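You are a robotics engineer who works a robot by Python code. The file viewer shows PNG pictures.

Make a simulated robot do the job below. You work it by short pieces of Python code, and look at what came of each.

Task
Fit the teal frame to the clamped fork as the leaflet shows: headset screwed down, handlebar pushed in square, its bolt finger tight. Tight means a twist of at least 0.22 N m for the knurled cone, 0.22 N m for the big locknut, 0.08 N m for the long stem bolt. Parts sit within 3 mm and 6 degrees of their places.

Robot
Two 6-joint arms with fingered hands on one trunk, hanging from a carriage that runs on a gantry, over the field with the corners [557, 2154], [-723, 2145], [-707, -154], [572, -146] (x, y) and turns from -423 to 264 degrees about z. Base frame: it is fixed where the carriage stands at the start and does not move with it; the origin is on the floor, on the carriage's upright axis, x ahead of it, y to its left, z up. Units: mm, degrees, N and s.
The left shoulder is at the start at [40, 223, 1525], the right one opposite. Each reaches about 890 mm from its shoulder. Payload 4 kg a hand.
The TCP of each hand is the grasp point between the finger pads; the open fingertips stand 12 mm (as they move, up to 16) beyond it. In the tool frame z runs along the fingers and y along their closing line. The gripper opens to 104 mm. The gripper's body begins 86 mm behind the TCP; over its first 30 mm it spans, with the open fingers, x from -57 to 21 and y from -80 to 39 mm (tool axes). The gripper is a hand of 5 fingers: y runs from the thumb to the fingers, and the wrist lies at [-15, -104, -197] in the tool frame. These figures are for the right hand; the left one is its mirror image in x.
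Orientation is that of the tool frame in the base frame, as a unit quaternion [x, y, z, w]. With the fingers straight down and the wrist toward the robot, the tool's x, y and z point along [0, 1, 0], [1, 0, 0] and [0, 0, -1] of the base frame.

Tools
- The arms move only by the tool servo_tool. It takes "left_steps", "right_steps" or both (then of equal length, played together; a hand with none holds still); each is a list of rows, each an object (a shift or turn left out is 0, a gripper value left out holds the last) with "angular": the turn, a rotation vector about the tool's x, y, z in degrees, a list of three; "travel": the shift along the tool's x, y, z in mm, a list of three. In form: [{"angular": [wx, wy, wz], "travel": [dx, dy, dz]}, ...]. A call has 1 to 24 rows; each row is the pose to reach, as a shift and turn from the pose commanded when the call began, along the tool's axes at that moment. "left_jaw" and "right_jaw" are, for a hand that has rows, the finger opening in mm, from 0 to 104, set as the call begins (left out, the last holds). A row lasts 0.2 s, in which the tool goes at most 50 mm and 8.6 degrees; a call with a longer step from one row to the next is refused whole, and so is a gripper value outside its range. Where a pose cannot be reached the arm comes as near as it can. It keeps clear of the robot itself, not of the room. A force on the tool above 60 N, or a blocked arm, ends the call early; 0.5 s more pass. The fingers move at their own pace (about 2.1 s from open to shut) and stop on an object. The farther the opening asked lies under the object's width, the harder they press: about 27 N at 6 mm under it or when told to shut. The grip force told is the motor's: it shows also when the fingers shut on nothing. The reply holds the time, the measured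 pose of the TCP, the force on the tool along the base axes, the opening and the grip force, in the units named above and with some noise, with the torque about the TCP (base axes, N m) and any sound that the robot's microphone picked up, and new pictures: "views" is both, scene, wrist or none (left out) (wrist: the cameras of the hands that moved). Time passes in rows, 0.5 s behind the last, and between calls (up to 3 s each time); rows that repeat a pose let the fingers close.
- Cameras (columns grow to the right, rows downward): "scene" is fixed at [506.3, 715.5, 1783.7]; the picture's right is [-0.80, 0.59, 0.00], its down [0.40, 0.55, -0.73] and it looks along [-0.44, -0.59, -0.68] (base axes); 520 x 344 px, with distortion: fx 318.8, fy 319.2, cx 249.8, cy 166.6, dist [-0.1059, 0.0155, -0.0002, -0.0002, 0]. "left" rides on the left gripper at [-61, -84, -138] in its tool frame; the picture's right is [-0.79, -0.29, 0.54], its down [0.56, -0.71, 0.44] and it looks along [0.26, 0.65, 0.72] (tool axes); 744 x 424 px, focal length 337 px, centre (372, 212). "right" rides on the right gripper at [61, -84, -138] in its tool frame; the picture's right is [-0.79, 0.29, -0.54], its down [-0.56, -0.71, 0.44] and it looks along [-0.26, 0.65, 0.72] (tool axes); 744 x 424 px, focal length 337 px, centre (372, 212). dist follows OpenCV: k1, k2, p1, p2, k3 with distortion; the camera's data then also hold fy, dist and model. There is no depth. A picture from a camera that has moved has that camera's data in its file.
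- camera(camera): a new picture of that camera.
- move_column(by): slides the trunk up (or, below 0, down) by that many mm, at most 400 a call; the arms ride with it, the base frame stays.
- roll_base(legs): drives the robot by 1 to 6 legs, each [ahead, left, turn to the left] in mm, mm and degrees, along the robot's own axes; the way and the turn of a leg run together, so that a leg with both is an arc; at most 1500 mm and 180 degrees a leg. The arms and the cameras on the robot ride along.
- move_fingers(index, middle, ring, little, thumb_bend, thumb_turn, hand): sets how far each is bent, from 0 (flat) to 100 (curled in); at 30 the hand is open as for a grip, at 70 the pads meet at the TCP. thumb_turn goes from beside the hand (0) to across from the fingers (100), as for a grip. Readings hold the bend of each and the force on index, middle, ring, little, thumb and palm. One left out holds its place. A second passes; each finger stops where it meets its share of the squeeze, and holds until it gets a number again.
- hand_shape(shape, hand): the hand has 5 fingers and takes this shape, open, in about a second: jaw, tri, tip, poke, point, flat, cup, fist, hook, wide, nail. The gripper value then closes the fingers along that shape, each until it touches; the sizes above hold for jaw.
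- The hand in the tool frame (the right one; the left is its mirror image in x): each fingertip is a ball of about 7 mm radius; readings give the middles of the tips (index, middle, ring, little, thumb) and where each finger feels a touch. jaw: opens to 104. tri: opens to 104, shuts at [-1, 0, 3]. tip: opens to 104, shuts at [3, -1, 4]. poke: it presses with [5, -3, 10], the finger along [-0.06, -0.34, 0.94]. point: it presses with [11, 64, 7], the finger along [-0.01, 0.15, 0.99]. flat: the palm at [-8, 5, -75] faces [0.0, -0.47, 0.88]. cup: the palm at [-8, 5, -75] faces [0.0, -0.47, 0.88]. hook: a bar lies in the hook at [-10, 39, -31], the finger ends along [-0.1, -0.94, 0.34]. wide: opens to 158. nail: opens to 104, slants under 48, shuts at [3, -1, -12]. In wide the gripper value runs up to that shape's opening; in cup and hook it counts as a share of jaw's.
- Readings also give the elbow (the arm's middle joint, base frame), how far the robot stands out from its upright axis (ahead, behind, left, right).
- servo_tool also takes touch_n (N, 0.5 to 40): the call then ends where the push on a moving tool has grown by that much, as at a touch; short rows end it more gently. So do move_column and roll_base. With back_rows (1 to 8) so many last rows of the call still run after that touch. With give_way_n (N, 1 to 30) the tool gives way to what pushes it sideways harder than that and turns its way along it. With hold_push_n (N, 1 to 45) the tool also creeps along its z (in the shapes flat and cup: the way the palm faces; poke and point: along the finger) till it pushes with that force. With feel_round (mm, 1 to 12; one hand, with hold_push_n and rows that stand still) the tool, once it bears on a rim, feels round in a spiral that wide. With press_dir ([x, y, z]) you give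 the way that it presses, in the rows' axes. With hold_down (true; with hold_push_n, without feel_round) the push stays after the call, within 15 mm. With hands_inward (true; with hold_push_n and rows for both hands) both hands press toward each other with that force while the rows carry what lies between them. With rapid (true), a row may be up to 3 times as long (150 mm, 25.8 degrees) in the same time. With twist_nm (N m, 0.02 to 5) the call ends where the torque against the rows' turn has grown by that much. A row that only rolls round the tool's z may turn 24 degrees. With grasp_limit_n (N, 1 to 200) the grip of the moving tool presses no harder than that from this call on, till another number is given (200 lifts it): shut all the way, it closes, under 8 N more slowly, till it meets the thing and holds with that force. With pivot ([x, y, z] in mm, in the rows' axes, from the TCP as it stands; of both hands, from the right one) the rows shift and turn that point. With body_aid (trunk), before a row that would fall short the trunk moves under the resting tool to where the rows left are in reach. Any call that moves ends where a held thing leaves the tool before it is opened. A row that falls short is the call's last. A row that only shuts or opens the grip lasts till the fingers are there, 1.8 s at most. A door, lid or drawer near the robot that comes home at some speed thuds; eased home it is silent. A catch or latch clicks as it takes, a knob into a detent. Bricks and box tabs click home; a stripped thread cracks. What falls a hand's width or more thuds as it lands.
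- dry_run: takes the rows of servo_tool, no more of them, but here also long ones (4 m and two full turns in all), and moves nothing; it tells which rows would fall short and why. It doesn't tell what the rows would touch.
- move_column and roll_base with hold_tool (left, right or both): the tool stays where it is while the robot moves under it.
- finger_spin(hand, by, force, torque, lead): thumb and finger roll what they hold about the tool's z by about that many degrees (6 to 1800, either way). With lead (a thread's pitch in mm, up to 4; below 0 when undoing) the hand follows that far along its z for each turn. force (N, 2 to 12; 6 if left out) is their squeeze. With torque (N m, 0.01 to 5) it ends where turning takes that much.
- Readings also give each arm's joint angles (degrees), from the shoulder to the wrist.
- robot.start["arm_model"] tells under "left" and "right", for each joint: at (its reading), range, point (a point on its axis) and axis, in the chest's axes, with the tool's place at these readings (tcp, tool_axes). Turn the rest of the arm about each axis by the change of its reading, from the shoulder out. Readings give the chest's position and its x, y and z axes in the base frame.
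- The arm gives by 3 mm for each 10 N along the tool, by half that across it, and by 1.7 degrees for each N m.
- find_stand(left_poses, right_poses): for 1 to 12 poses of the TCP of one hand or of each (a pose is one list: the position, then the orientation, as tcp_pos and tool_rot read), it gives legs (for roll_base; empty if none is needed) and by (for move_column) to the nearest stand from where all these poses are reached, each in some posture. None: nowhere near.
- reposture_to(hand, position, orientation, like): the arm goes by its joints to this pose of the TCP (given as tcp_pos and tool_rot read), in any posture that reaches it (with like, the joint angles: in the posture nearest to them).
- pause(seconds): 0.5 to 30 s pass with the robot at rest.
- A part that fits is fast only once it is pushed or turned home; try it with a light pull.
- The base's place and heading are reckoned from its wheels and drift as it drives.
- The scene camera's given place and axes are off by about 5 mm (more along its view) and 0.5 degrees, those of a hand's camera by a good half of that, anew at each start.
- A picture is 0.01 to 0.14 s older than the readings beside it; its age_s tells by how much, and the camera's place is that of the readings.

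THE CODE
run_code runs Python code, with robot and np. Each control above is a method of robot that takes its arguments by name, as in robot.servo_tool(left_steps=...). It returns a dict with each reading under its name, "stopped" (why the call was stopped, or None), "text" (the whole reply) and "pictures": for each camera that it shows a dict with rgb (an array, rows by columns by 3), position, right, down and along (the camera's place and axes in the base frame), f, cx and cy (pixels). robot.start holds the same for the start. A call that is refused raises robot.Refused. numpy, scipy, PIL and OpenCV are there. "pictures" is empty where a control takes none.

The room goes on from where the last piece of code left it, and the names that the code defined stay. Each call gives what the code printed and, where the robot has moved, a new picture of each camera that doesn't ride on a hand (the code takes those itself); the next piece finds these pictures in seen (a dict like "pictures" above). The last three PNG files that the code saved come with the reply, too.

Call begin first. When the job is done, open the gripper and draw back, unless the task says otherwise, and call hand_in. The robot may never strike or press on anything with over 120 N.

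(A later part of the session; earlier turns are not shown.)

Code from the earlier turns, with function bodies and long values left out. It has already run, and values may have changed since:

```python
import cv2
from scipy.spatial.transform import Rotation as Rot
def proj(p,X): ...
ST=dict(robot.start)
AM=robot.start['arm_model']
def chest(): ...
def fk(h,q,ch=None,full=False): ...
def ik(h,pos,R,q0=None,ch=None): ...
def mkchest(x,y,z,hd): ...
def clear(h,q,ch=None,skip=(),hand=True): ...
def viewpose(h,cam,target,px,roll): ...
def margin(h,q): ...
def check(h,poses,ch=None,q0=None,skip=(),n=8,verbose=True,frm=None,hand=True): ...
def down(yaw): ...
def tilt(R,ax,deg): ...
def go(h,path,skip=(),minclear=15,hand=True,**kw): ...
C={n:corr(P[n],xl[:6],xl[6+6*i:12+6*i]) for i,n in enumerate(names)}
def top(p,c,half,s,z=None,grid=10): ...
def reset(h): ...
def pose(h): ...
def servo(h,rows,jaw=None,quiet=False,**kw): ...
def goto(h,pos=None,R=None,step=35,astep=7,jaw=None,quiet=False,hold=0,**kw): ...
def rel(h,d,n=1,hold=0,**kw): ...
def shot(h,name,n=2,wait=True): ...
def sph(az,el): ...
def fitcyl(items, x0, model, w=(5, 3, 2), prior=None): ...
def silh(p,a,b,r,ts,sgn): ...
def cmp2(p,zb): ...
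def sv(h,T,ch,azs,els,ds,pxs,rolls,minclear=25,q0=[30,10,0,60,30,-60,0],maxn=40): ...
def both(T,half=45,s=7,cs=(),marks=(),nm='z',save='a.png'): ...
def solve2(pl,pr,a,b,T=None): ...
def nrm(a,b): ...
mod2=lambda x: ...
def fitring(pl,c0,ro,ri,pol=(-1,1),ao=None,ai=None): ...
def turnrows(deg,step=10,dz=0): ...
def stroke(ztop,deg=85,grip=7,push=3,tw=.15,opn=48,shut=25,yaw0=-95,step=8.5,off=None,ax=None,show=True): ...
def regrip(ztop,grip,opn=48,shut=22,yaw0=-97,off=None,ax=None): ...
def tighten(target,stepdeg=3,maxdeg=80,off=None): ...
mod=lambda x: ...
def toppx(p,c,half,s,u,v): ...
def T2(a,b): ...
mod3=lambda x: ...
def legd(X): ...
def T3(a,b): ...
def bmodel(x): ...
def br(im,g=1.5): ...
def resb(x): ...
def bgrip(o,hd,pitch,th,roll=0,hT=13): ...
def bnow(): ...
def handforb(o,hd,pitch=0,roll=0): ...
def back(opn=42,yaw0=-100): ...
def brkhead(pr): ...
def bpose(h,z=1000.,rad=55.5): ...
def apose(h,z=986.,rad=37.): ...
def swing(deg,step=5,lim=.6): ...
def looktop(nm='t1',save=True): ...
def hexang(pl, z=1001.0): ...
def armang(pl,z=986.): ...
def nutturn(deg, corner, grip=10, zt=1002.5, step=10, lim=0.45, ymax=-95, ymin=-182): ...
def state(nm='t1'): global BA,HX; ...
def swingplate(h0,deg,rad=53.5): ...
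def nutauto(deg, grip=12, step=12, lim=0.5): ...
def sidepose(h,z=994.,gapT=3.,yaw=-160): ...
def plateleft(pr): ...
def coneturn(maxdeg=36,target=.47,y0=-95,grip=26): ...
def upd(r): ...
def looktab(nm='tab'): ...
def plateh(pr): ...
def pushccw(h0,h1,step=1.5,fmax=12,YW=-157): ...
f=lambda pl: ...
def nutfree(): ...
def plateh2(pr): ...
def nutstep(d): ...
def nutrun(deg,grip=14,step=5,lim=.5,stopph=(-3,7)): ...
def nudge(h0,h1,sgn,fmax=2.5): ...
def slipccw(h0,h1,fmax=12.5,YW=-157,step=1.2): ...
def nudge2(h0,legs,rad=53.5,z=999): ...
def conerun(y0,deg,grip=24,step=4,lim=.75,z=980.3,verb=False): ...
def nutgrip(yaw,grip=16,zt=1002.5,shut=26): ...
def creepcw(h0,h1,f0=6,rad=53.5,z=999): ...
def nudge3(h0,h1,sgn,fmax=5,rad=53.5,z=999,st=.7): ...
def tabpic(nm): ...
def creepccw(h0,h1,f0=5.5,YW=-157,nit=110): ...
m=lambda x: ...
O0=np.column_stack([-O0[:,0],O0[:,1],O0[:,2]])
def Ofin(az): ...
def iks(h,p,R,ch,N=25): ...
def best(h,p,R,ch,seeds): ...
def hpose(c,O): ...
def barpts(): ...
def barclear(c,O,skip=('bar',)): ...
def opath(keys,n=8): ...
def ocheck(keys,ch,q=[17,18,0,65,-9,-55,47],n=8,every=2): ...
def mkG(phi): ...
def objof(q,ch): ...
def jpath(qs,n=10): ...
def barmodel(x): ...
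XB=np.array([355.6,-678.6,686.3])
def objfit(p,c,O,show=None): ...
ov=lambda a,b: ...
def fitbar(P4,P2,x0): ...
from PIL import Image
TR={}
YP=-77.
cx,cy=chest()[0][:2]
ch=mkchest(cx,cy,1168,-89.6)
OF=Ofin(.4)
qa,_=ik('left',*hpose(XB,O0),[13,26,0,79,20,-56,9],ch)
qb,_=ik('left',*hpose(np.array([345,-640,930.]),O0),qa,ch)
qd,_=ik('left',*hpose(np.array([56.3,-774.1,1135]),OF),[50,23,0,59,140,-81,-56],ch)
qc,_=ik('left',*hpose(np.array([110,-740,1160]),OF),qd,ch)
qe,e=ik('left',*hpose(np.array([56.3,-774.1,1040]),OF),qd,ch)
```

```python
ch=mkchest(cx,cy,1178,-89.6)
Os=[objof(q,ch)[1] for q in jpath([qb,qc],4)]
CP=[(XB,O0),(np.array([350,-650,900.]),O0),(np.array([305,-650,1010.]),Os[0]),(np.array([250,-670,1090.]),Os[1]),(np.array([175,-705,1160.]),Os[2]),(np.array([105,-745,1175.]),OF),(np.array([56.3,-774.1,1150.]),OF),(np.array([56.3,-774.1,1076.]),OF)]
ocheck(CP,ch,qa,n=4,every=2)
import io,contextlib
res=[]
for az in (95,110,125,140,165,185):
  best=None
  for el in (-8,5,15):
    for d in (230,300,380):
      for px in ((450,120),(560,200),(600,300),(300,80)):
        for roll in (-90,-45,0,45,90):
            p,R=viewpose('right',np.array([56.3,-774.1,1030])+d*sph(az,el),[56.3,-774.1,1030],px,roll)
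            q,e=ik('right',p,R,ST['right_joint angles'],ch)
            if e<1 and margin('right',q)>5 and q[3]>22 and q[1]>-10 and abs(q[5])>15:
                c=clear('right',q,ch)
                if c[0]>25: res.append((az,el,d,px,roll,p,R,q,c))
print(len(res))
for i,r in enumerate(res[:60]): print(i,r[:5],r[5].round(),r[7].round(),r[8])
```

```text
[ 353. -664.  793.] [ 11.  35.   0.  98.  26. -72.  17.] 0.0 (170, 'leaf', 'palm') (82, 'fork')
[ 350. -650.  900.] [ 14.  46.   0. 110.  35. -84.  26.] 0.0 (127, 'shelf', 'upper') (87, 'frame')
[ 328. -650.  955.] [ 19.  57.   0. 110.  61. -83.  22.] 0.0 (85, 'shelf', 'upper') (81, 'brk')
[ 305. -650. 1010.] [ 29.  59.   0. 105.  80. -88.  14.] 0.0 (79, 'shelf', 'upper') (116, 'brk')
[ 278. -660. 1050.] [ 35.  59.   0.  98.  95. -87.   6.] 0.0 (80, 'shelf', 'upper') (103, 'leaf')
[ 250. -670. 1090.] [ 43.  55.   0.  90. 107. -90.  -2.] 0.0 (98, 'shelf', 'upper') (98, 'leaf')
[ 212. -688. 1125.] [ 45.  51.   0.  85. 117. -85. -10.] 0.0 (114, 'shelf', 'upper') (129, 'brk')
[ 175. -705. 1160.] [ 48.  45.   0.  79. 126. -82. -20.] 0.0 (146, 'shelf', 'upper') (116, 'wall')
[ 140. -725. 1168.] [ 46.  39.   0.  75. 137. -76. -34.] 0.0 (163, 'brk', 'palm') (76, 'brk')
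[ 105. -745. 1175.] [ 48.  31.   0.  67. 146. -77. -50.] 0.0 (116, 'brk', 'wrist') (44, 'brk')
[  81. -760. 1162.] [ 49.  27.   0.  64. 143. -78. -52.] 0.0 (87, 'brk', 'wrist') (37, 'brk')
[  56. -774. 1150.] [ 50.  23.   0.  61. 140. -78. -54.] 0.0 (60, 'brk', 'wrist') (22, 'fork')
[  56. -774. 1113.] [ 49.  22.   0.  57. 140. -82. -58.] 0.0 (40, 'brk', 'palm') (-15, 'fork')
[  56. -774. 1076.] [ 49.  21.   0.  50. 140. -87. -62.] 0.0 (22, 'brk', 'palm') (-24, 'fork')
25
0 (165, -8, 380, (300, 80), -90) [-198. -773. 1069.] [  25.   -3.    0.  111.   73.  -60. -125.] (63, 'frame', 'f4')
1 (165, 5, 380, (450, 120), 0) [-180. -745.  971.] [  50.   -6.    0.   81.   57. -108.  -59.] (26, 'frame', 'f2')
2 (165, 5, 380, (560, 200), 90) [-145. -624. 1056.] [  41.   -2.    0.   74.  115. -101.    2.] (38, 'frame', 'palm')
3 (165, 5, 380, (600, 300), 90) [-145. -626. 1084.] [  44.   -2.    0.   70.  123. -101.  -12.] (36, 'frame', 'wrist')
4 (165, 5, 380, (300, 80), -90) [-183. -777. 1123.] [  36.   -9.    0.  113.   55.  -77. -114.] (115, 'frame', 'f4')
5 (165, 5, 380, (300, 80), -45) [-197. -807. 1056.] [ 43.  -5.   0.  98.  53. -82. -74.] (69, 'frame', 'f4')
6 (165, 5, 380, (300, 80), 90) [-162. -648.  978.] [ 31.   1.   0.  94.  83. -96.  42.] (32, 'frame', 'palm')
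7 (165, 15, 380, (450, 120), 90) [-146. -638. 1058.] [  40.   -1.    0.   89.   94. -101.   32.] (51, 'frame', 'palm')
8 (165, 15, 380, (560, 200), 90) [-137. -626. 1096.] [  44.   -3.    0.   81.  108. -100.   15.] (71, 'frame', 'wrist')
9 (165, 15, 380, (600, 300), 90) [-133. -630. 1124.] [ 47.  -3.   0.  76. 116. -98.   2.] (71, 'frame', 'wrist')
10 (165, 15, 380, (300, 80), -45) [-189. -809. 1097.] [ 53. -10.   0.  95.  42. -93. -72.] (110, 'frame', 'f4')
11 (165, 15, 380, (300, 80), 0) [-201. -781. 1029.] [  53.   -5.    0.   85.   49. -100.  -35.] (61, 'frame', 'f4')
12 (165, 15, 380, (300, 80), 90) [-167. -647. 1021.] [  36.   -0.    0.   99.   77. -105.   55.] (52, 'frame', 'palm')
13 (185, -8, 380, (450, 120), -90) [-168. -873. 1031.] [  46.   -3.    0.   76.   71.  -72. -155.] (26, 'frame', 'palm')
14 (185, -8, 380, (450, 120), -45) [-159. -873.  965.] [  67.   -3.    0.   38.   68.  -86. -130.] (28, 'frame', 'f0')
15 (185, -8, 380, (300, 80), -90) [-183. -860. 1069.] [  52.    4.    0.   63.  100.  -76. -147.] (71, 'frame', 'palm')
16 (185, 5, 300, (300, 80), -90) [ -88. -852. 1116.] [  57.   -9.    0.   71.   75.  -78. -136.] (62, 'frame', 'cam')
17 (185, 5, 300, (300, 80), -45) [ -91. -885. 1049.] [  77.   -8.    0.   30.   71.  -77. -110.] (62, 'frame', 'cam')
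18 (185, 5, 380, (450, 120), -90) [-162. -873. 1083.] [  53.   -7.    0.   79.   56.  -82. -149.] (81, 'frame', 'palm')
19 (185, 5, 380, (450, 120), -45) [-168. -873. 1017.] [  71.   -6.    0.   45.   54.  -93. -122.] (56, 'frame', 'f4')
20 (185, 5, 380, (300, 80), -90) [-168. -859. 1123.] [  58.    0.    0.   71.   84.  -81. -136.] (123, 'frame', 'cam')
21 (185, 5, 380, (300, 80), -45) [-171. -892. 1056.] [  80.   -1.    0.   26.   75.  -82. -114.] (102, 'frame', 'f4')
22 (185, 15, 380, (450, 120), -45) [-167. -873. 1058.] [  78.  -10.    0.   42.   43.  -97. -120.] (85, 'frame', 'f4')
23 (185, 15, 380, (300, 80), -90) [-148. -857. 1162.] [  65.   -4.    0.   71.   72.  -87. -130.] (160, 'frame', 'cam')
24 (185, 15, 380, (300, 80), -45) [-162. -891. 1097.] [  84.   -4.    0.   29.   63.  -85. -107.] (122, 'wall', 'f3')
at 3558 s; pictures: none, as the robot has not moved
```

```python
pl,Rl=pose('left');pr,Rr=pose('right')
print(check('right',[(pr+[0,0,50],Rr)]))
rel('left',[0,0,50],3,quiet=True);rel('right',[0,0,50],3,quiet=True)
r=upd(robot.move_column(by=-50));print(r['stopped'],chest()[0]);reset('left');reset('right')
upd(robot.pause(seconds=1));reset('left');reset('right')
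print(pose('left')[0],pose('right')[0],ST['left_joint angles'],ST['right_joint angles'])
servo('left',[{}]*2,jaw=104,quiet=True)
go('left',[(np.array([400,-640,790.]),down(-77))],skip=('bar',));shot('left','he1',3)
go('left',[(np.array([345,-660,760.]),down(-77))],skip=('bar',));shot('left','he2',3)
Image.fromarray(np.vstack([C['he1']['rgb'],C['he2']['rgb']])).resize((1116,1272),Image.LANCZOS).save('a.png')
```

```text
check right err 0.0 margin 17 dq 3 clear (99, 'frame', 'f4') q [ 46.  -6.   0.  87.  68. -74. -58.]
(4.859457737749375e-13, (99, 'frame', 'f4'), array([ 46.03,  -6.01,   0.  ,  87.31,  68.11, -73.96, -57.96]))
None [-147.7 -135.9 1180. ]
[ 390.4 -617.1  789.8] [-139.4 -806.8 1070.3] [-2.8, 52.8, 0.0, 101.1, 39.8, -59.3, 22.0] [45.8, -5.9, 0.0, 87.2, 68.3, -73.8, -58.3]
check left err 0.0 margin 46 dq 4 clear (91, 'parts', 'f4') q [  4.  48.   0.  96.  37. -63.  19.]
t 3568.1 stopped: None
  left [399.5, -638.6, 788.1] [0.994, 0.11, 0.0, 0.001] F [-0.1, -0.1, -0.1] T [-0.05, -0.03, 0.02] gap 98.9 gf 0.0 ff [0.1, 0.0, 0.0, 0.1, 0.0, 0.0] J [4.2, 47.6, 0.0, 95.6, 36.8, -62.4, 18.7]
check left err 0.0 margin 48 dq 7 clear (81, 'parts', 'f4') q [  9.  35.   0.  95.  25. -67.  17.]
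t 3569.5 stopped: None
  left [343.5, -661.2, 760.4] [0.993, 0.115, 0.002, 0.001] F [0.4, -0.2, 0.2] T [-0.03, 0.0, 0.03] gap 98.9 gf 0.1 ff [0.1, 0.1, 0.0, 0.0, 0.0, 0.0] J [8.8, 34.2, 0.0, 94.8, 24.3, -67.1, 16.8]
at 3570 s; pictures: scene, a.png
```

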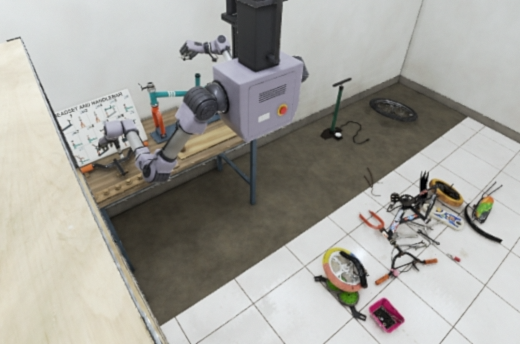

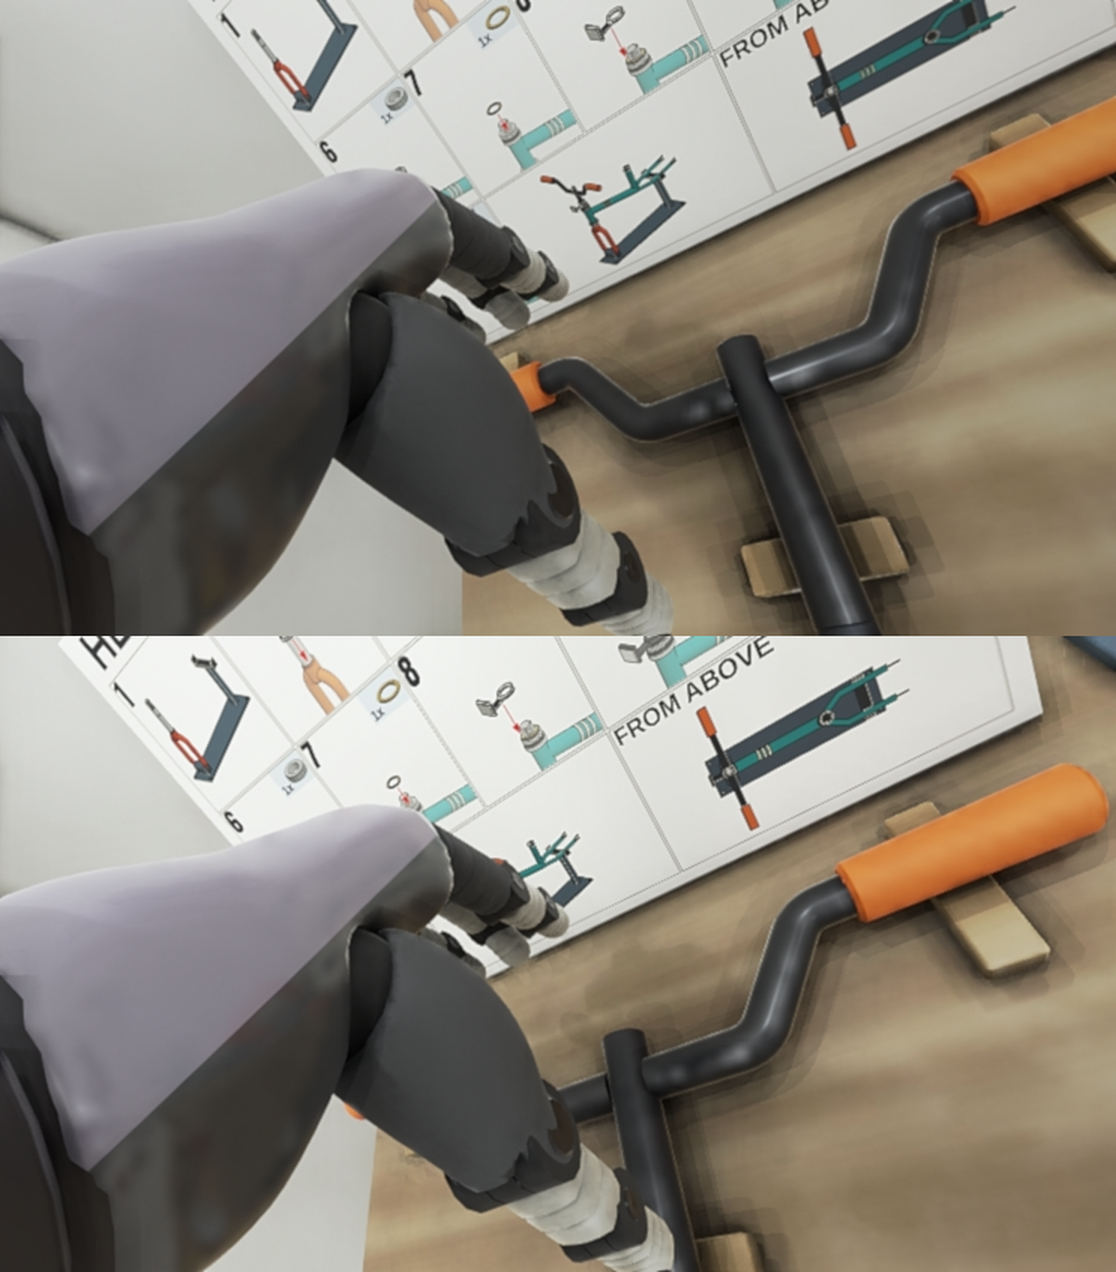

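```python
def bm2(x,Ob=None):
    c=x[:3];O=Rot.from_rotvec(np.radians(x[3:6])).as_matrix()@(O0 if Ob is None else Ob);b,u=O[:,0],O[:,1]
    rs,rc,rg,hu=x[6:10]
    return [(c-14*u,c-92*u,rs),(c+14*b,c+50*b,rc),(c-16*b,c-50*b,rc),(c+12*u,c+22*u,rs),(c+hu*u+122*b,c+hu*u+185*b,rg),(c+hu*u-122*b,c+hu*u-185*b,rg)]
def ovl(p,cs,s=2,box=None):
    im=cv2.resize(p['rgb'],None,fx=s,fy=s,interpolation=cv2.INTER_CUBIC)
    for a,b,r in cs:
        for sg in (1,-1):
            for uv in proj(p,silh(p,a,b,r,np.linspace(0,1,7),sg)): cv2.circle(im,(int(round((uv[0]+.5)*s-.5)),int(round((uv[1]+.5)*s-.5))),1,(0,255,0),-1)
    return im if box is None else im[box[1]*s:box[3]*s,box[0]*s:box[2]*s]
T9=np.linspace(0,1,12)
it=[(C[n],k,T9,sg) for n in('he1','hd0') for k in (0,1,2,3) for sg in(1,-1)]+[(C['he2'],k,T9,sg) for k in (1,3,4) for sg in (1,-1)]+[(C['he2'],0,T9[:4],sg) for sg in (1,-1)]+[(C['hd0'],4,T9,sg) for sg in (1,-1)]+[(C['he1'],4,T9[:6],sg) for sg in (1,-1)]
x0=np.array([355.2,-678.5,686,0,0,1.5,10.2,9,14,50])
x,e=fitcyl(it,x0,bm2,w=(7,4,2),prior=[5,5,2,.5,.5,3,.2,.2,.3,1]);print(x.round(2),e)
Image.fromarray(np.vstack([ovl(C[n],bm2(x),3,(300,60,744,424)) for n in('he1',)])).save('a.png')
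Image.fromarray(np.vstack([ovl(C[n],bm2(x),3,(300,60,744,424)) for n in('he2',)])).save('b.png')
XH=x
```

```text
[ 354.14 -672.99  687.88    3.4     0.66    1.78   10.1     7.14   15.37   55.4 ] 0.4139914541909898
at 3570 s; pictures: a.png, b.png
```

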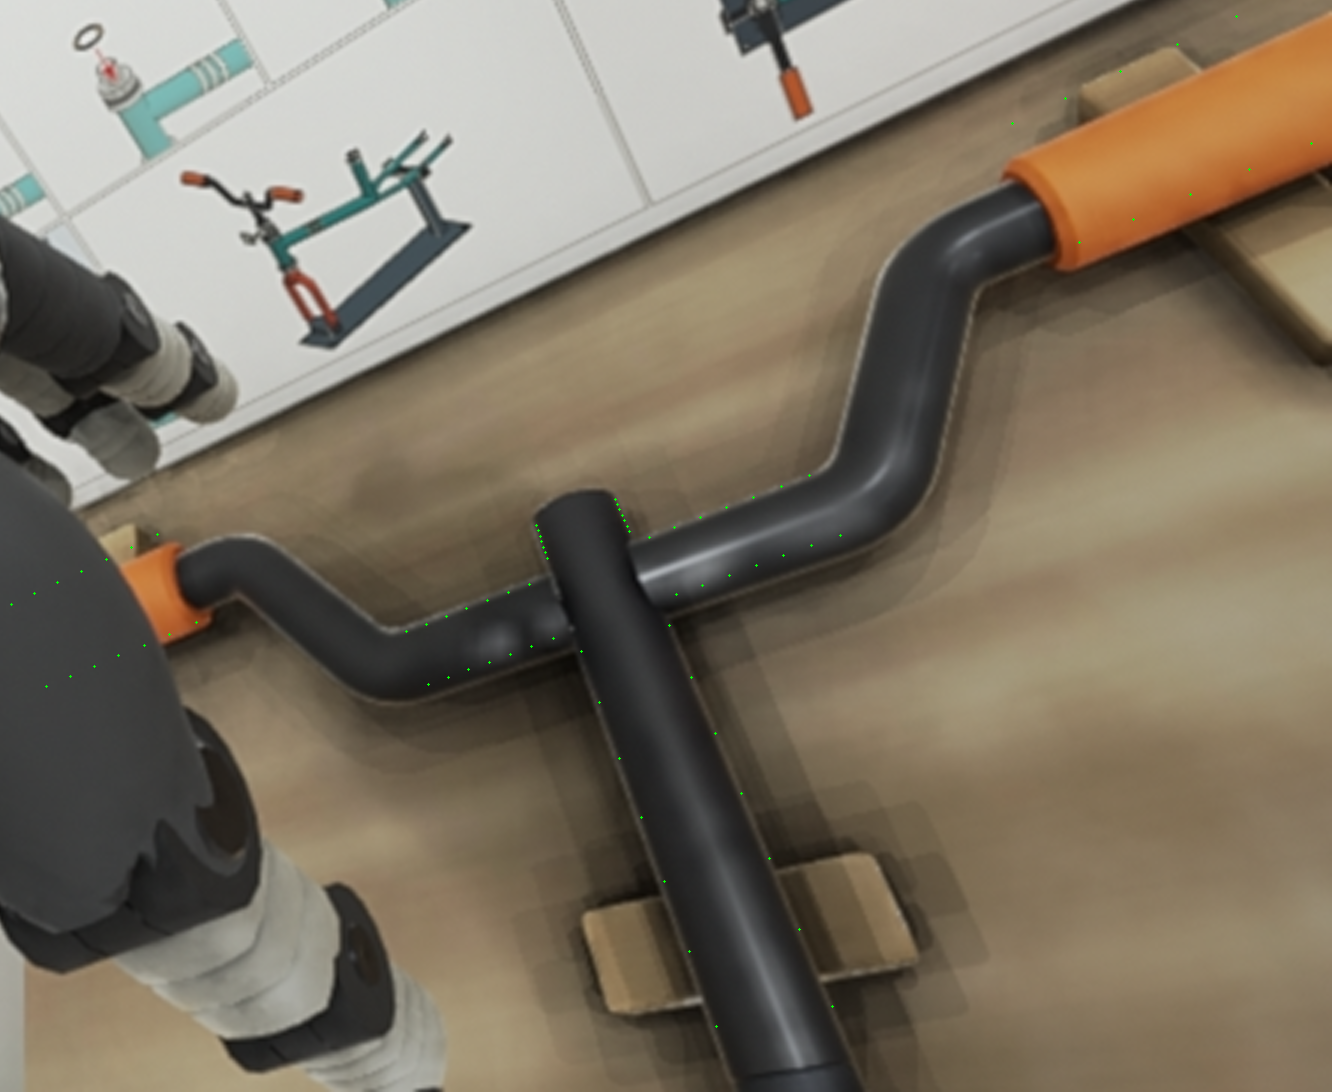

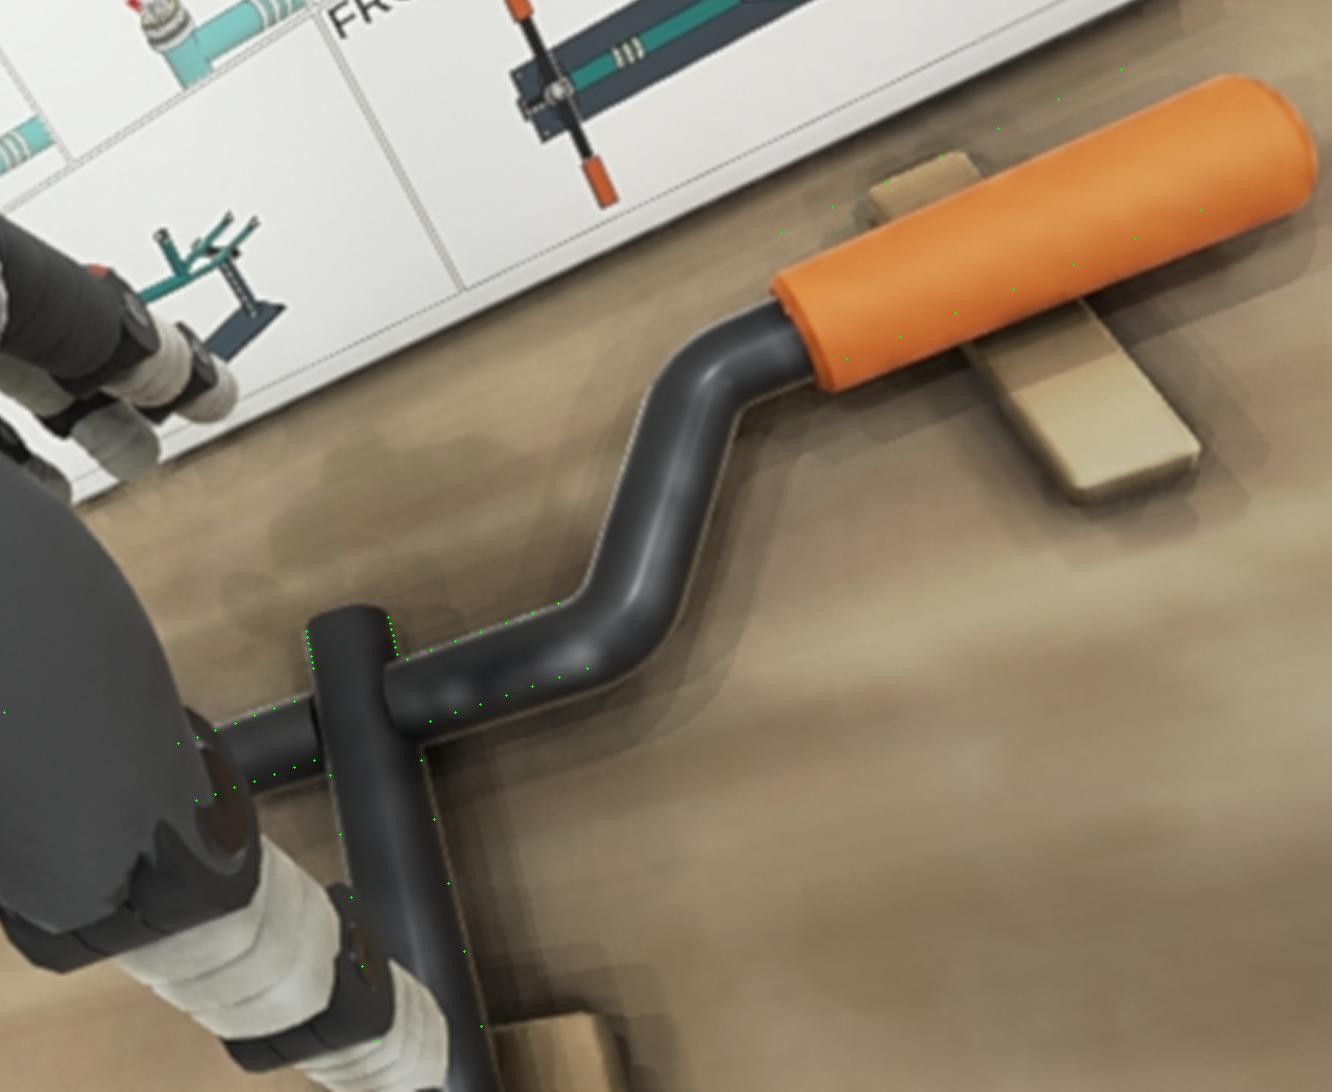

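```python
x0=np.array([354.2,-671,686.5,0,0,1.7,10.2,9,14,48])
x,e=fitcyl(it,x0,bm2,w=(8,5,3,2),prior=[5,5,2,.5,.5,3,.1,.1,.3,3]);print(x.round(2),e)
Image.fromarray(np.vstack([ovl(C[n],bm2(x),2,(300,60,744,424)) for n in('he1','he2')])).save('a.png')
XH=x
```

```text
[ 353.01 -670.14  690.5    -0.05    0.92    0.71    9.84    8.56   13.77   48.74] 0.27819025494333055
at 3570 s; pictures: a.png
```

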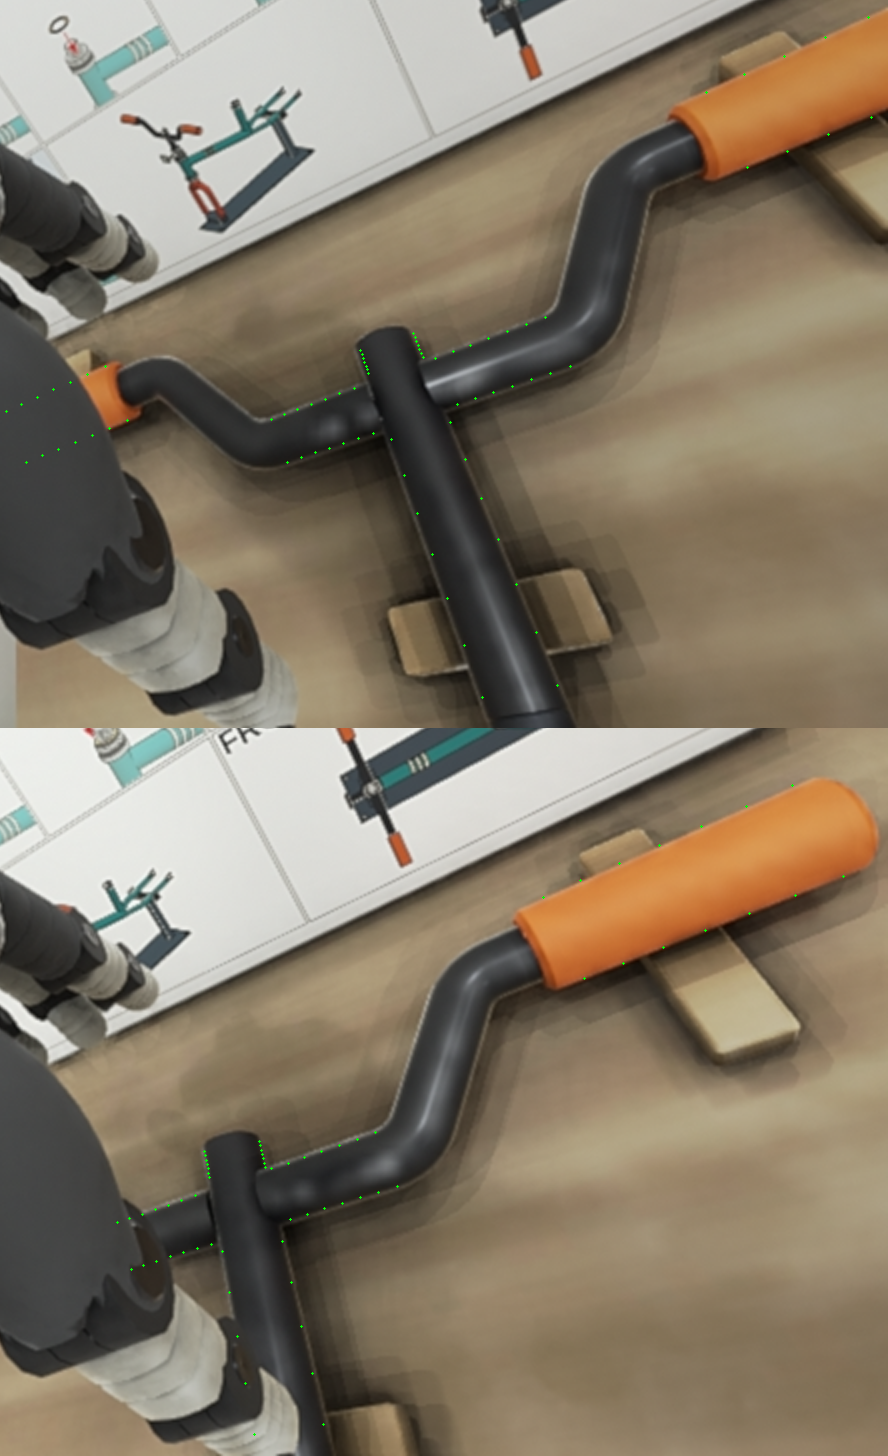

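```python
XB=np.array([354.,-673,687])
q0=ST['left_joint angles']
L=sv('left',XB,chest(),[90],[89],[210],[(570,290)],[-40,-20,0,20,40],q0=q0,minclear=15)
L2=sv('left',XB,chest(),[30,0],[55,65],[210],[(570,290)],[-40,-20,0,20,40],q0=q0,minclear=15)
```

```text
0 90 89 210 (570, 290) -40 [ 432. -641.  746.] [ 24.  33.   0.  71.  13. -83.  42.] (16, 'bar', 'f0')
1 90 89 210 (570, 290) -20 [ 438. -669.  746.] [ 30.  33.   0.  63.  18. -76.  19.] (16, 'bar', 'f0')
2 90 89 210 (570, 290) 0 [ 434. -698.  747.] [ 37.  31.   0.  54.  23. -72.  -5.] (19, 'bar', 'f1')
3 90 89 210 (570, 290) 20 [ 420. -724.  747.] [ 46.  29.   0.  42.  28. -70. -30.] (25, 'leaf', 'f2')
at 3570 s; pictures: none, as the robot has not moved
```

```python
p,R=viewpose('left',XB+[0,0,230],XB,(570,290),-10)
go('left',[(np.array([380,-660,800.]),down(-77)),(p,R)],skip=());shot('left','he3',3)
go('left',[(np.array([420,-590,775.]),tilt(down(-90),'x',0))],skip=());shot('left','he4',3)
it2=it+[(C[n],k,T9,sg) for n in('he3','he4') for k in (0,1,3,4) for sg in(1,-1)]*2+[(C['he4'],2,T9,sg) for sg in (1,-1)]
x0=np.array([354.2,-672.5,687,0,0,1.,10.2,9,14,49.5])
x,e=fitcyl(it2,x0,bm2,w=(8,5,3,2),prior=[5,5,4,.5,.5,3,.1,.1,.3,3]);print(x.round(2),e)
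Image.fromarray(np.vstack([ovl(C[n],bm2(x),2,(200,60,744,424)) for n in('he3','he4')])).save('a.png')
XH=x
```

```text
code10:47: UserWarning: Optimal rotation is not uniquely or poorly defined for the given sets of vectors.
  Rr,_=Rot.align_vectors([dw,[0,0,-1]],[dt,[0,0,1]],weights=[1e6,1])
check left err 0.0 margin 6 dq 11 clear (52, 'parts', 'f2') q [  21.   30.    0.   83.    6. -109.   89.]
t 3573.7 stopped: None
  left [385.9, -595.4, 764.7] [0.632, 0.763, -0.082, -0.111] F [-0.3, 0.0, 0.1] T [0.03, 0.0, 0.0] gap 98.9 gf 0.0 ff [0.0, 0.1, 0.0, 0.0, 0.0, 0.1] J [20.8, 29.6, 0.0, 82.3, 6.1, -108.8, 89.0]
check left err 0.0 margin 10 dq 13 clear (56, 'parts', 'f2') q [-12.  64.   0.  98.  56. -45.  10.]
t 3577.7 stopped: None
  left [419.6, -589.4, 774.7] [1.0, 0.001, 0.002, 0.001] F [0.4, 0.5, 1.2] T [0.01, -0.04, 0.03] gap 98.9 gf 0.0 ff [0.0, 0.0, 0.1, 0.1, 0.0, 0.0] J [-11.8, 63.4, 0.0, 97.8, 56.0, -45.0, 9.9]
[ 354.46 -671.87  685.5     0.35   -0.29    1.28   10.63    8.85   14.35   50.96] 0.28618517240531904
at 3578 s; pictures: scene, a.png
```

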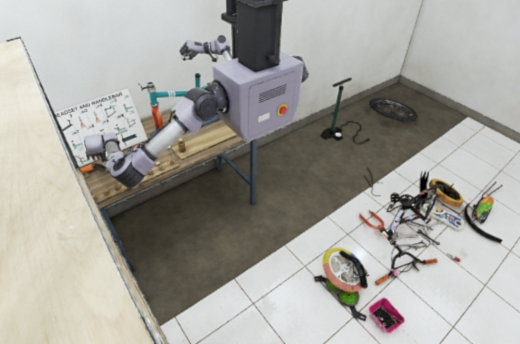

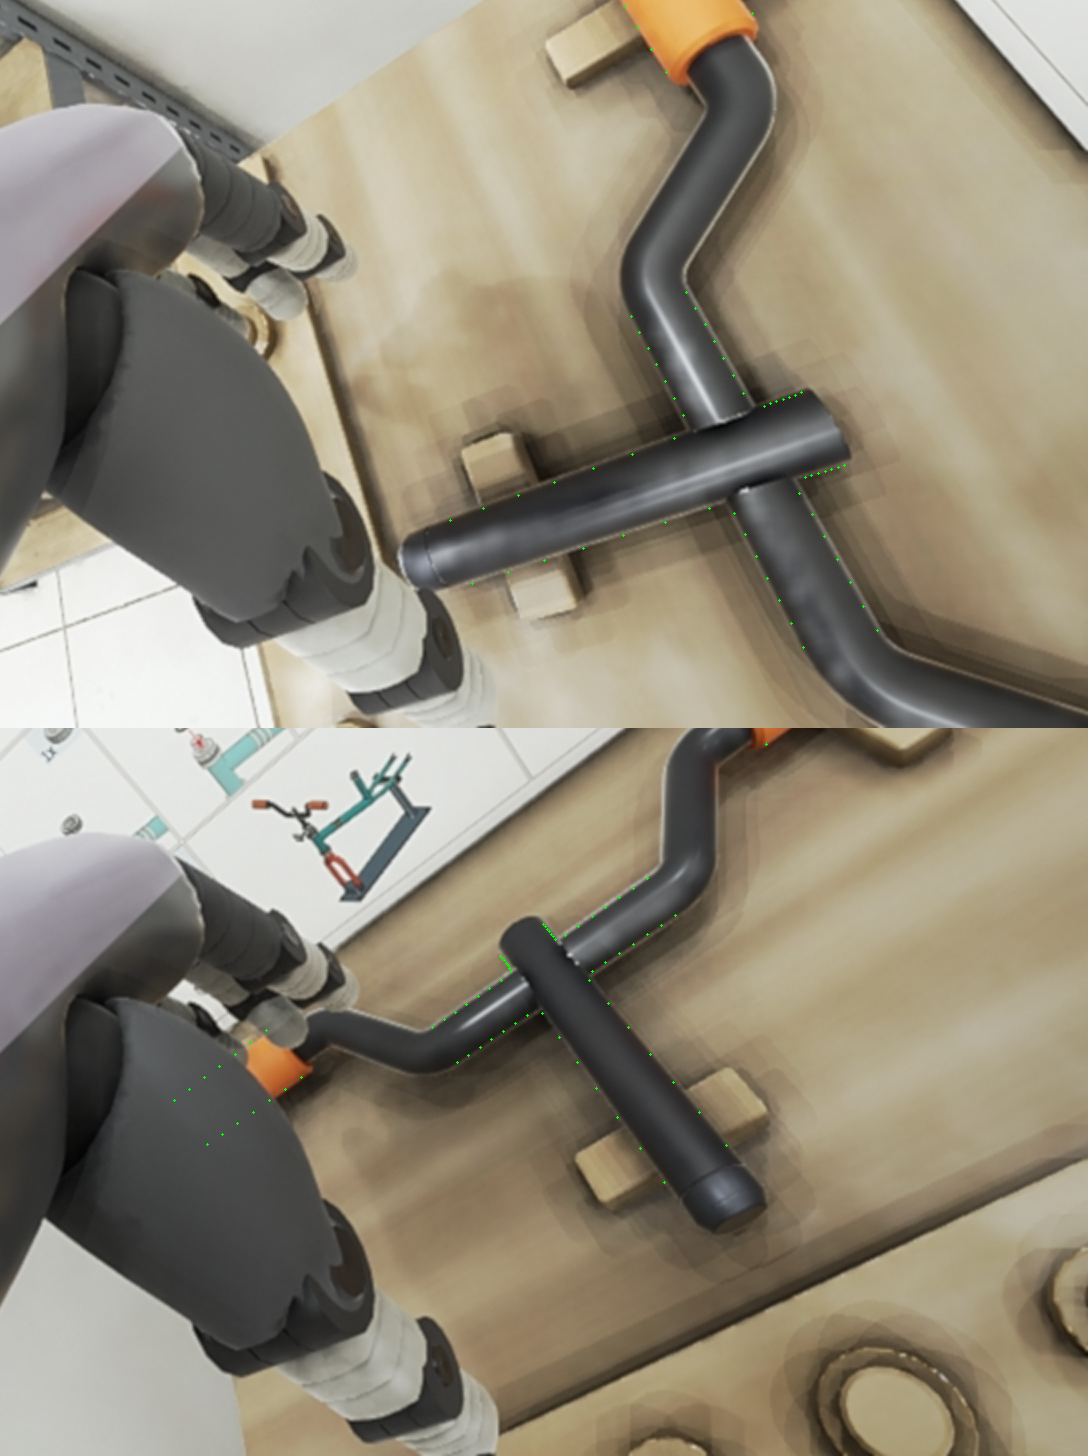

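```python
XB=np.array([354.5,-672,686.])
im=top(C['he3'],XB,50,10);Image.fromarray(im).save('a.png')
r=upd(robot.move_fingers(index=60,middle=46,ring=54,little=30,thumb_bend=57,thumb_turn=100,hand='left'))
Ts=[]
for k in range(5):
    upd(robot.pause(seconds=.5));Ts.append(ST['left_fingertips'])
print(np.mean(Ts,0).round(1),ST['left_bend'],ST['left_shape'],ST['left_finger_gap'])
```

```text
[[ -7.9  29.8   6.5]
 [ 10.4  38.8   4. ]
 [ 28.1  28.8   0.6]
 [ 53.5  54.3 -17.9]
 [  0.3 -26.2   3. ]] [49.0, 46.0, 54.0, 31.0, 52.0, 100.0] fingers 42.0
at 3582 s; pictures: scene, a.png
```

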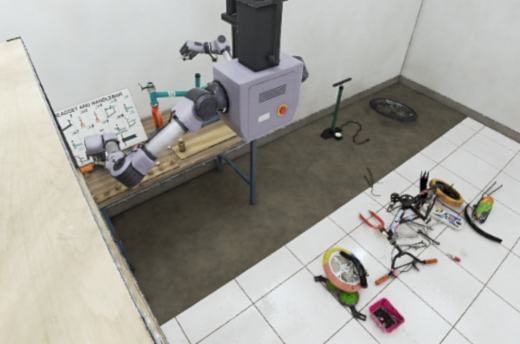

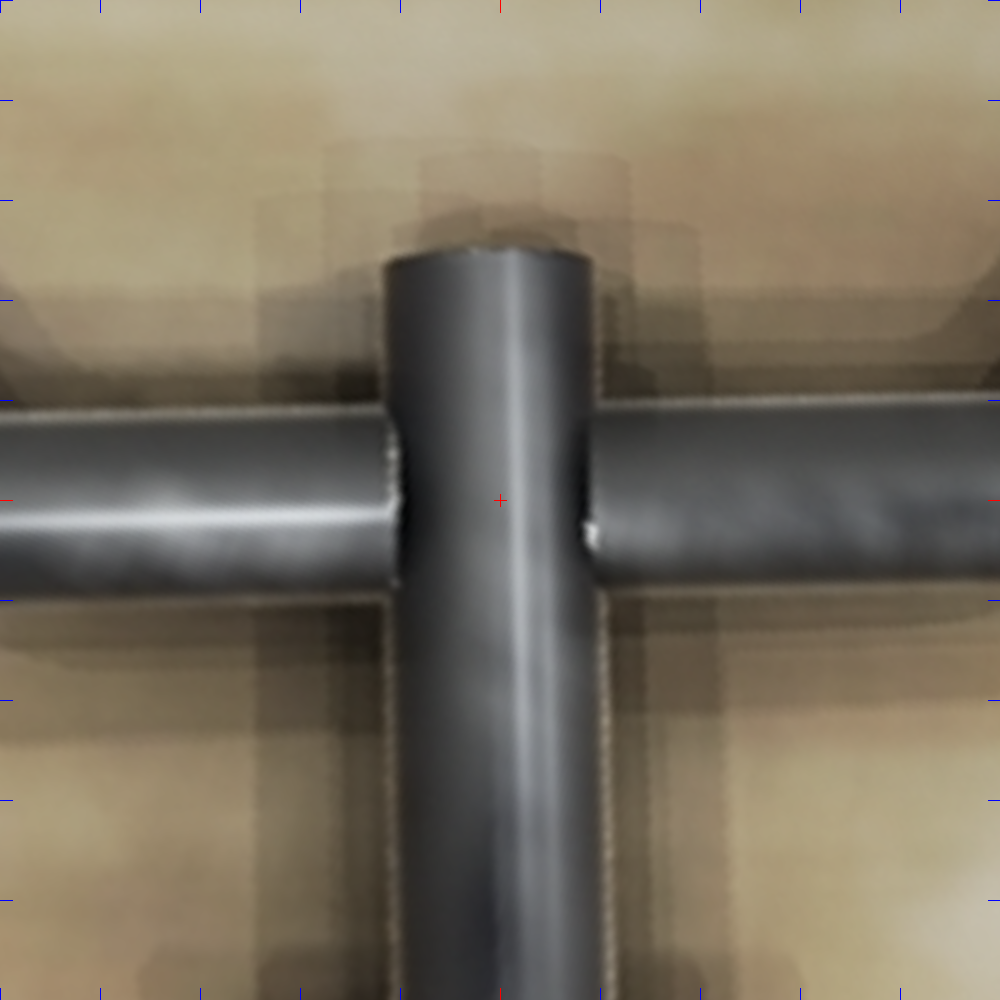

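```python
XB=np.array([355.1,-672.3,686.])
def mf(n=3,**k):
    r=upd(robot.move_fingers(hand='left',**k));Ts=[]
    for i in range(n): upd(robot.pause(seconds=.5));Ts.append(ST['left_fingertips'])
    T=np.mean(Ts,0);print(k,'\n  ',T.round(1).tolist(),ST['left_bend'],'ff',ST['left_finger forces'],'gf',ST['left_gripper_force']);return T
print(r['text'])
mf(index=60,thumb_bend=57)
mf(index=65,thumb_bend=62)
mf(index=55,thumb_bend=52,ring=58)
mf(index=50,thumb_bend=57,ring=54,middle=50)
```

```text
clock: 3579.4
left_tcp_pos: [420.2, -590.4, 773.4]
left_tool_rot: [1.0, 0.003, 0.001, 0.001]
left_ft_force: [-0.2, -0.1, -0.2]
left_mean force: [-0.03, 0.17, -0.01]
left_wrist_torque: [-0.03, -0.01, 0.02]
left_finger_gap: 46.6
left_gripper_force: 0.0
left_shape: fingers
left_bend: [45.0, 46.0, 50.0, 31.0, 50.0, 100.0]
left_finger forces: [0.0, 0.0, 0.0, 0.1, 0.0, 0.1]
left_fingertips: [[-9.5, 35.5, 7.8], [10.4, 38.8, 4.0], [29.1, 32.3, 1.8], [53.5, 54.3, -17.9], [0.3, -26.2, 3.0]]
left_joint angles: [-11.7, 63.4, 0.0, 97.7, 56.0, -45.0, 9.9]
left_elbow: [381.8, -172.0, 1022.7]
right_tcp_pos: [-140.6, -806.5, 1070.1]
right_tool_rot: [0.708, 0.541, 0.158, 0.425]
right_ft_force: [0.3, -0.1, 0.2]
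right_mean force: [0.17, 0.16, -0.11]
right_wrist_torque: [-0.01, 0.02, 0.0]
right_finger_gap: 0.0
right_gripper_force: 0.1
right_shape: fist
right_bend: [100.0, 100.0, 100.0, 100.0, 86.0, 85.0]
right_finger forces: [0.0, 0.0, 0.0, 0.1, 0.1, 0.0]
right_fingertips: [[7.6, -5.7, -58.4], [-10.0, -7.5, -56.9], [-25.6, -10.0, -63.0], [-41.9, -10.3, -67.1], [20.7, 16.4, -19.2]]
right_joint angles: [45.8, -5.9, 0.0, 87.2, 68.3, -73.8, -58.3]
right_elbow: [-334.0, -440.9, 963.5]
trunk travel left (down, up): [-352.0, 448.0]
robot x, y, heading: [-146.0, -134.0, -89.6]
stands out: [706.0, 94.0, 630.0, 284.0]
chest position: [-147.7, -135.7, 1179.9]
chest axes: [[0.0024, -1.0, 0.0], [1.0, 0.0024, 0.0], [0.0, 0.0, 1.0]]
{'index': 60, 'thumb_bend': 57} 
   [[-7.9, 29.5, 6.5], [10.4, 38.8, 4.0], [28.3, 28.7, 0.5], [53.5, 54.3, -17.9], [0.3, -26.2, 3.0]] [49.0, 46.0, 54.0, 31.0, 52.0, 100.0] ff [0.1, 0.0, 0.1, 0.0, 0.1, 0.0] gf 0.2
{'index': 65, 'thumb_bend': 62} 
   [[-6.8, 12.9, 4.6], [10.4, 38.8, 4.0], [28.3, 28.7, 0.5], [53.5, 54.3, -17.9], [0.9, -17.8, 2.5]] [65.0, 46.0, 54.0, 31.0, 62.0, 100.0] ff [0.0, 0.0, 0.1, 0.1, 0.1, 0.0] gf 0.0
{'index': 55, 'thumb_bend': 52, 'ring': 58} 
   [[-7.6, 26.7, 4.1], [10.4, 38.8, 4.0], [27.2, 22.9, 0.2], [53.5, 54.3, -17.9], [0.2, -31.1, 2.6]] [55.0, 46.0, 57.0, 31.0, 52.0, 100.0] ff [0.1, 0.0, 0.0, 0.0, 0.0, 0.1] gf 0.1
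{'index': 50, 'thumb_bend': 57, 'ring': 54, 'middle': 50} 
   [[-7.9, 32.8, 4.1], [10.2, 32.8, 4.2], [28.1, 28.0, 0.0], [53.5, 54.3, -17.9], [0.5, -27.1, 3.2]] [50.0, 50.0, 54.0, 31.0, 52.0, 100.0] ff [0.1, 0.1, 0.0, 0.0, 0.0, 0.1] gf 0.0
at 3592 s; pictures: scene
```

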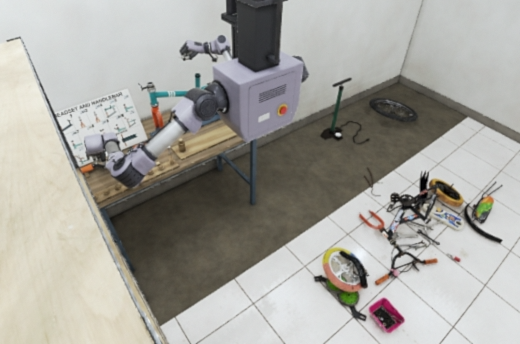

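```python
T=mf(index=62,thumb_bend=60,ring=56,middle=47)
def gaps(T,G,HC):
    X=(T-HC)@G.T   # object coords b,u,n
    out=[]
    for b,u,n in X:
        rs=np.hypot(b,n);ds=(rs-10.35) if u<24 else np.hypot(max(rs-10.35,0),u-24)
        out.append((round(b,1),round(u,1),round(n,1),'stem',round(ds-7,1),'bar',round(np.hypot(u,n)-9-7,1)))
    return out
for al in (12,14):
    G=O0.T@down(-90+al)@Rot.from_rotvec([0,np.radians(-4),0]).as_matrix();HC=np.array([13.6,2,-1.8])
    print(al);[print('  ',g) for g in gaps(T,G,HC)]
```

```text
{'index': 62, 'thumb_bend': 60, 'ring': 56, 'middle': 47} 
   [[-7.4, 16.3, 3.9], [9.9, 37.2, 3.4], [27.7, 25.0, 0.2], [53.5, 54.3, -17.9], [-0.1, -20.4, 3.2]] [62.0, 47.0, 56.0, 31.0, 60.0, 100.0] ff [0.0, 0.0, 0.0, 0.0, 0.0, 0.1] gf 0.0
12
   (np.float64(17.9), np.float64(18.4), np.float64(-4.2), 'stem', np.float64(1.0), 'bar', np.float64(2.9))
   (np.float64(-3.4), np.float64(35.3), np.float64(-4.9), 'stem', np.float64(4.3), 'bar', np.float64(19.6))
   (np.float64(-18.4), np.float64(19.6), np.float64(-3.0), 'stem', np.float64(1.3), 'bar', np.float64(3.8))
   (np.float64(-50.9), np.float64(42.6), np.float64(13.3), 'stem', np.float64(39.2), 'bar', np.float64(28.7))
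   (np.float64(18.4), np.float64(-19.0), np.float64(-4.0), 'stem', np.float64(1.5), 'bar', np.float64(3.4))
14
   (np.float64(17.3), np.float64(19.0), np.float64(-4.2), 'stem', np.float64(0.4), 'bar', np.float64(3.5))
   (np.float64(-4.6), np.float64(35.1), np.float64(-4.9), 'stem', np.float64(4.1), 'bar', np.float64(19.5))
   (np.float64(-19.1), np.float64(18.9), np.float64(-3.0), 'stem', np.float64(2.0), 'bar', np.float64(3.2))
   (np.float64(-52.4), np.float64(40.8), np.float64(13.3), 'stem', np.float64(39.8), 'bar', np.float64(26.9))
   (np.float64(19.0), np.float64(-18.3), np.float64(-4.0), 'stem', np.float64(2.1), 'bar', np.float64(2.8))
at 3594 s; pictures: scene
```

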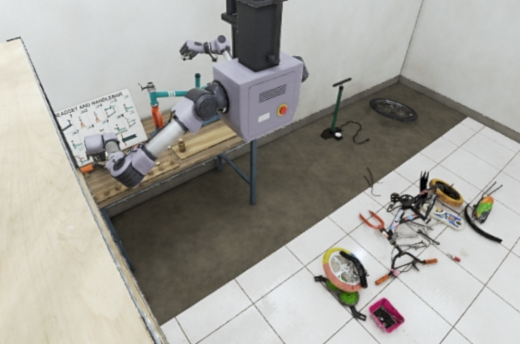

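```python
T=mf(n=2,middle=48)
G=O0.T@down(-78)@Rot.from_rotvec([0,np.radians(-4),0]).as_matrix();HC=np.array([13.6,2,-1.8])
OB=Rot.from_euler('z',1.3,degrees=True).as_matrix()@O0
pg,Rg=hpose(XB,OB);print(pg)
go('left',[(pg+[0,10,80],Rg),(pg+[0,0,30],Rg)],skip=('bar',),step=20,grasp_limit_n=22)
for k in range(2):
    shot('left','hf1',3);goto('left',pg+[0,0,30],Rg,quiet=True)
q=shot('left','hf1',3);print(pose('left')[0]-pg)
x0=np.r_[XB,0,0,1.3,10.35,9,14.2,50.3]
def fit1(q,x0,Ob=None,parts=((0,T9[:5]),(1,T9),(3,T9),(4,T9)),prior=[5,5,1.5,.3,.3,2,.1,.1,.1,.3],w=(6,4,2)):
    it=[(q,k,t,sg) for k,t in parts for sg in (1,-1)]
    x,e=fitcyl(it,x0,lambda x:bm2(x,Ob),w=w,prior=prior);print(x.round(2),round(e,2));return x
x=fit1(q,x0)
im=ovl(q,bm2(x),3)
for t in q['tips']:
    uv=proj(q,t[None])[0];cv2.circle(im,(int(uv[0]*3+1),int(uv[1]*3+1)),int(3*337*7/((t-q['position'])@q['along'])),(255,0,0),1)
Image.fromarray(im[200:,800:]).save('a.png')
```

```text
{'middle': 48} 
   [[-7.4, 16.3, 3.9], [9.9, 36.4, 4.6], [27.7, 25.0, 0.2], [53.5, 54.3, -17.9], [-0.1, -20.4, 3.2]] [62.0, 48.0, 56.0, 31.0, 60.0, 100.0] ff [0.0, 0.0, 0.0, 0.0, 0.0, 0.0] gf 0.0
[ 341.31 -673.5   685.15]
check left err 0.0 margin 47 dq 15 clear (34, 'bench', 'f1') q [ 11.  31.   0.  85.  27. -60.  13.]
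t 3598.7 stopped: None
  left [341.6, -674.9, 715.7] [0.993, 0.113, -0.038, 0.002] F [0.0, 0.8, 0.1] T [0.0, -0.03, -0.02] gap 23.9 gf 0.1 ff [0.0, 0.1, 0.1, 0.1, 0.0, 0.0] J [11.2, 31.2, 0.0, 84.8, 27.7, -59.8, 12.3]
[ 0.12  0.23 30.08]
[ 354.54 -672.87  685.38    0.11    0.31    0.96   10.14    8.77   14.17   50.49] 0.15
at 3601 s; pictures: scene, a.png
```

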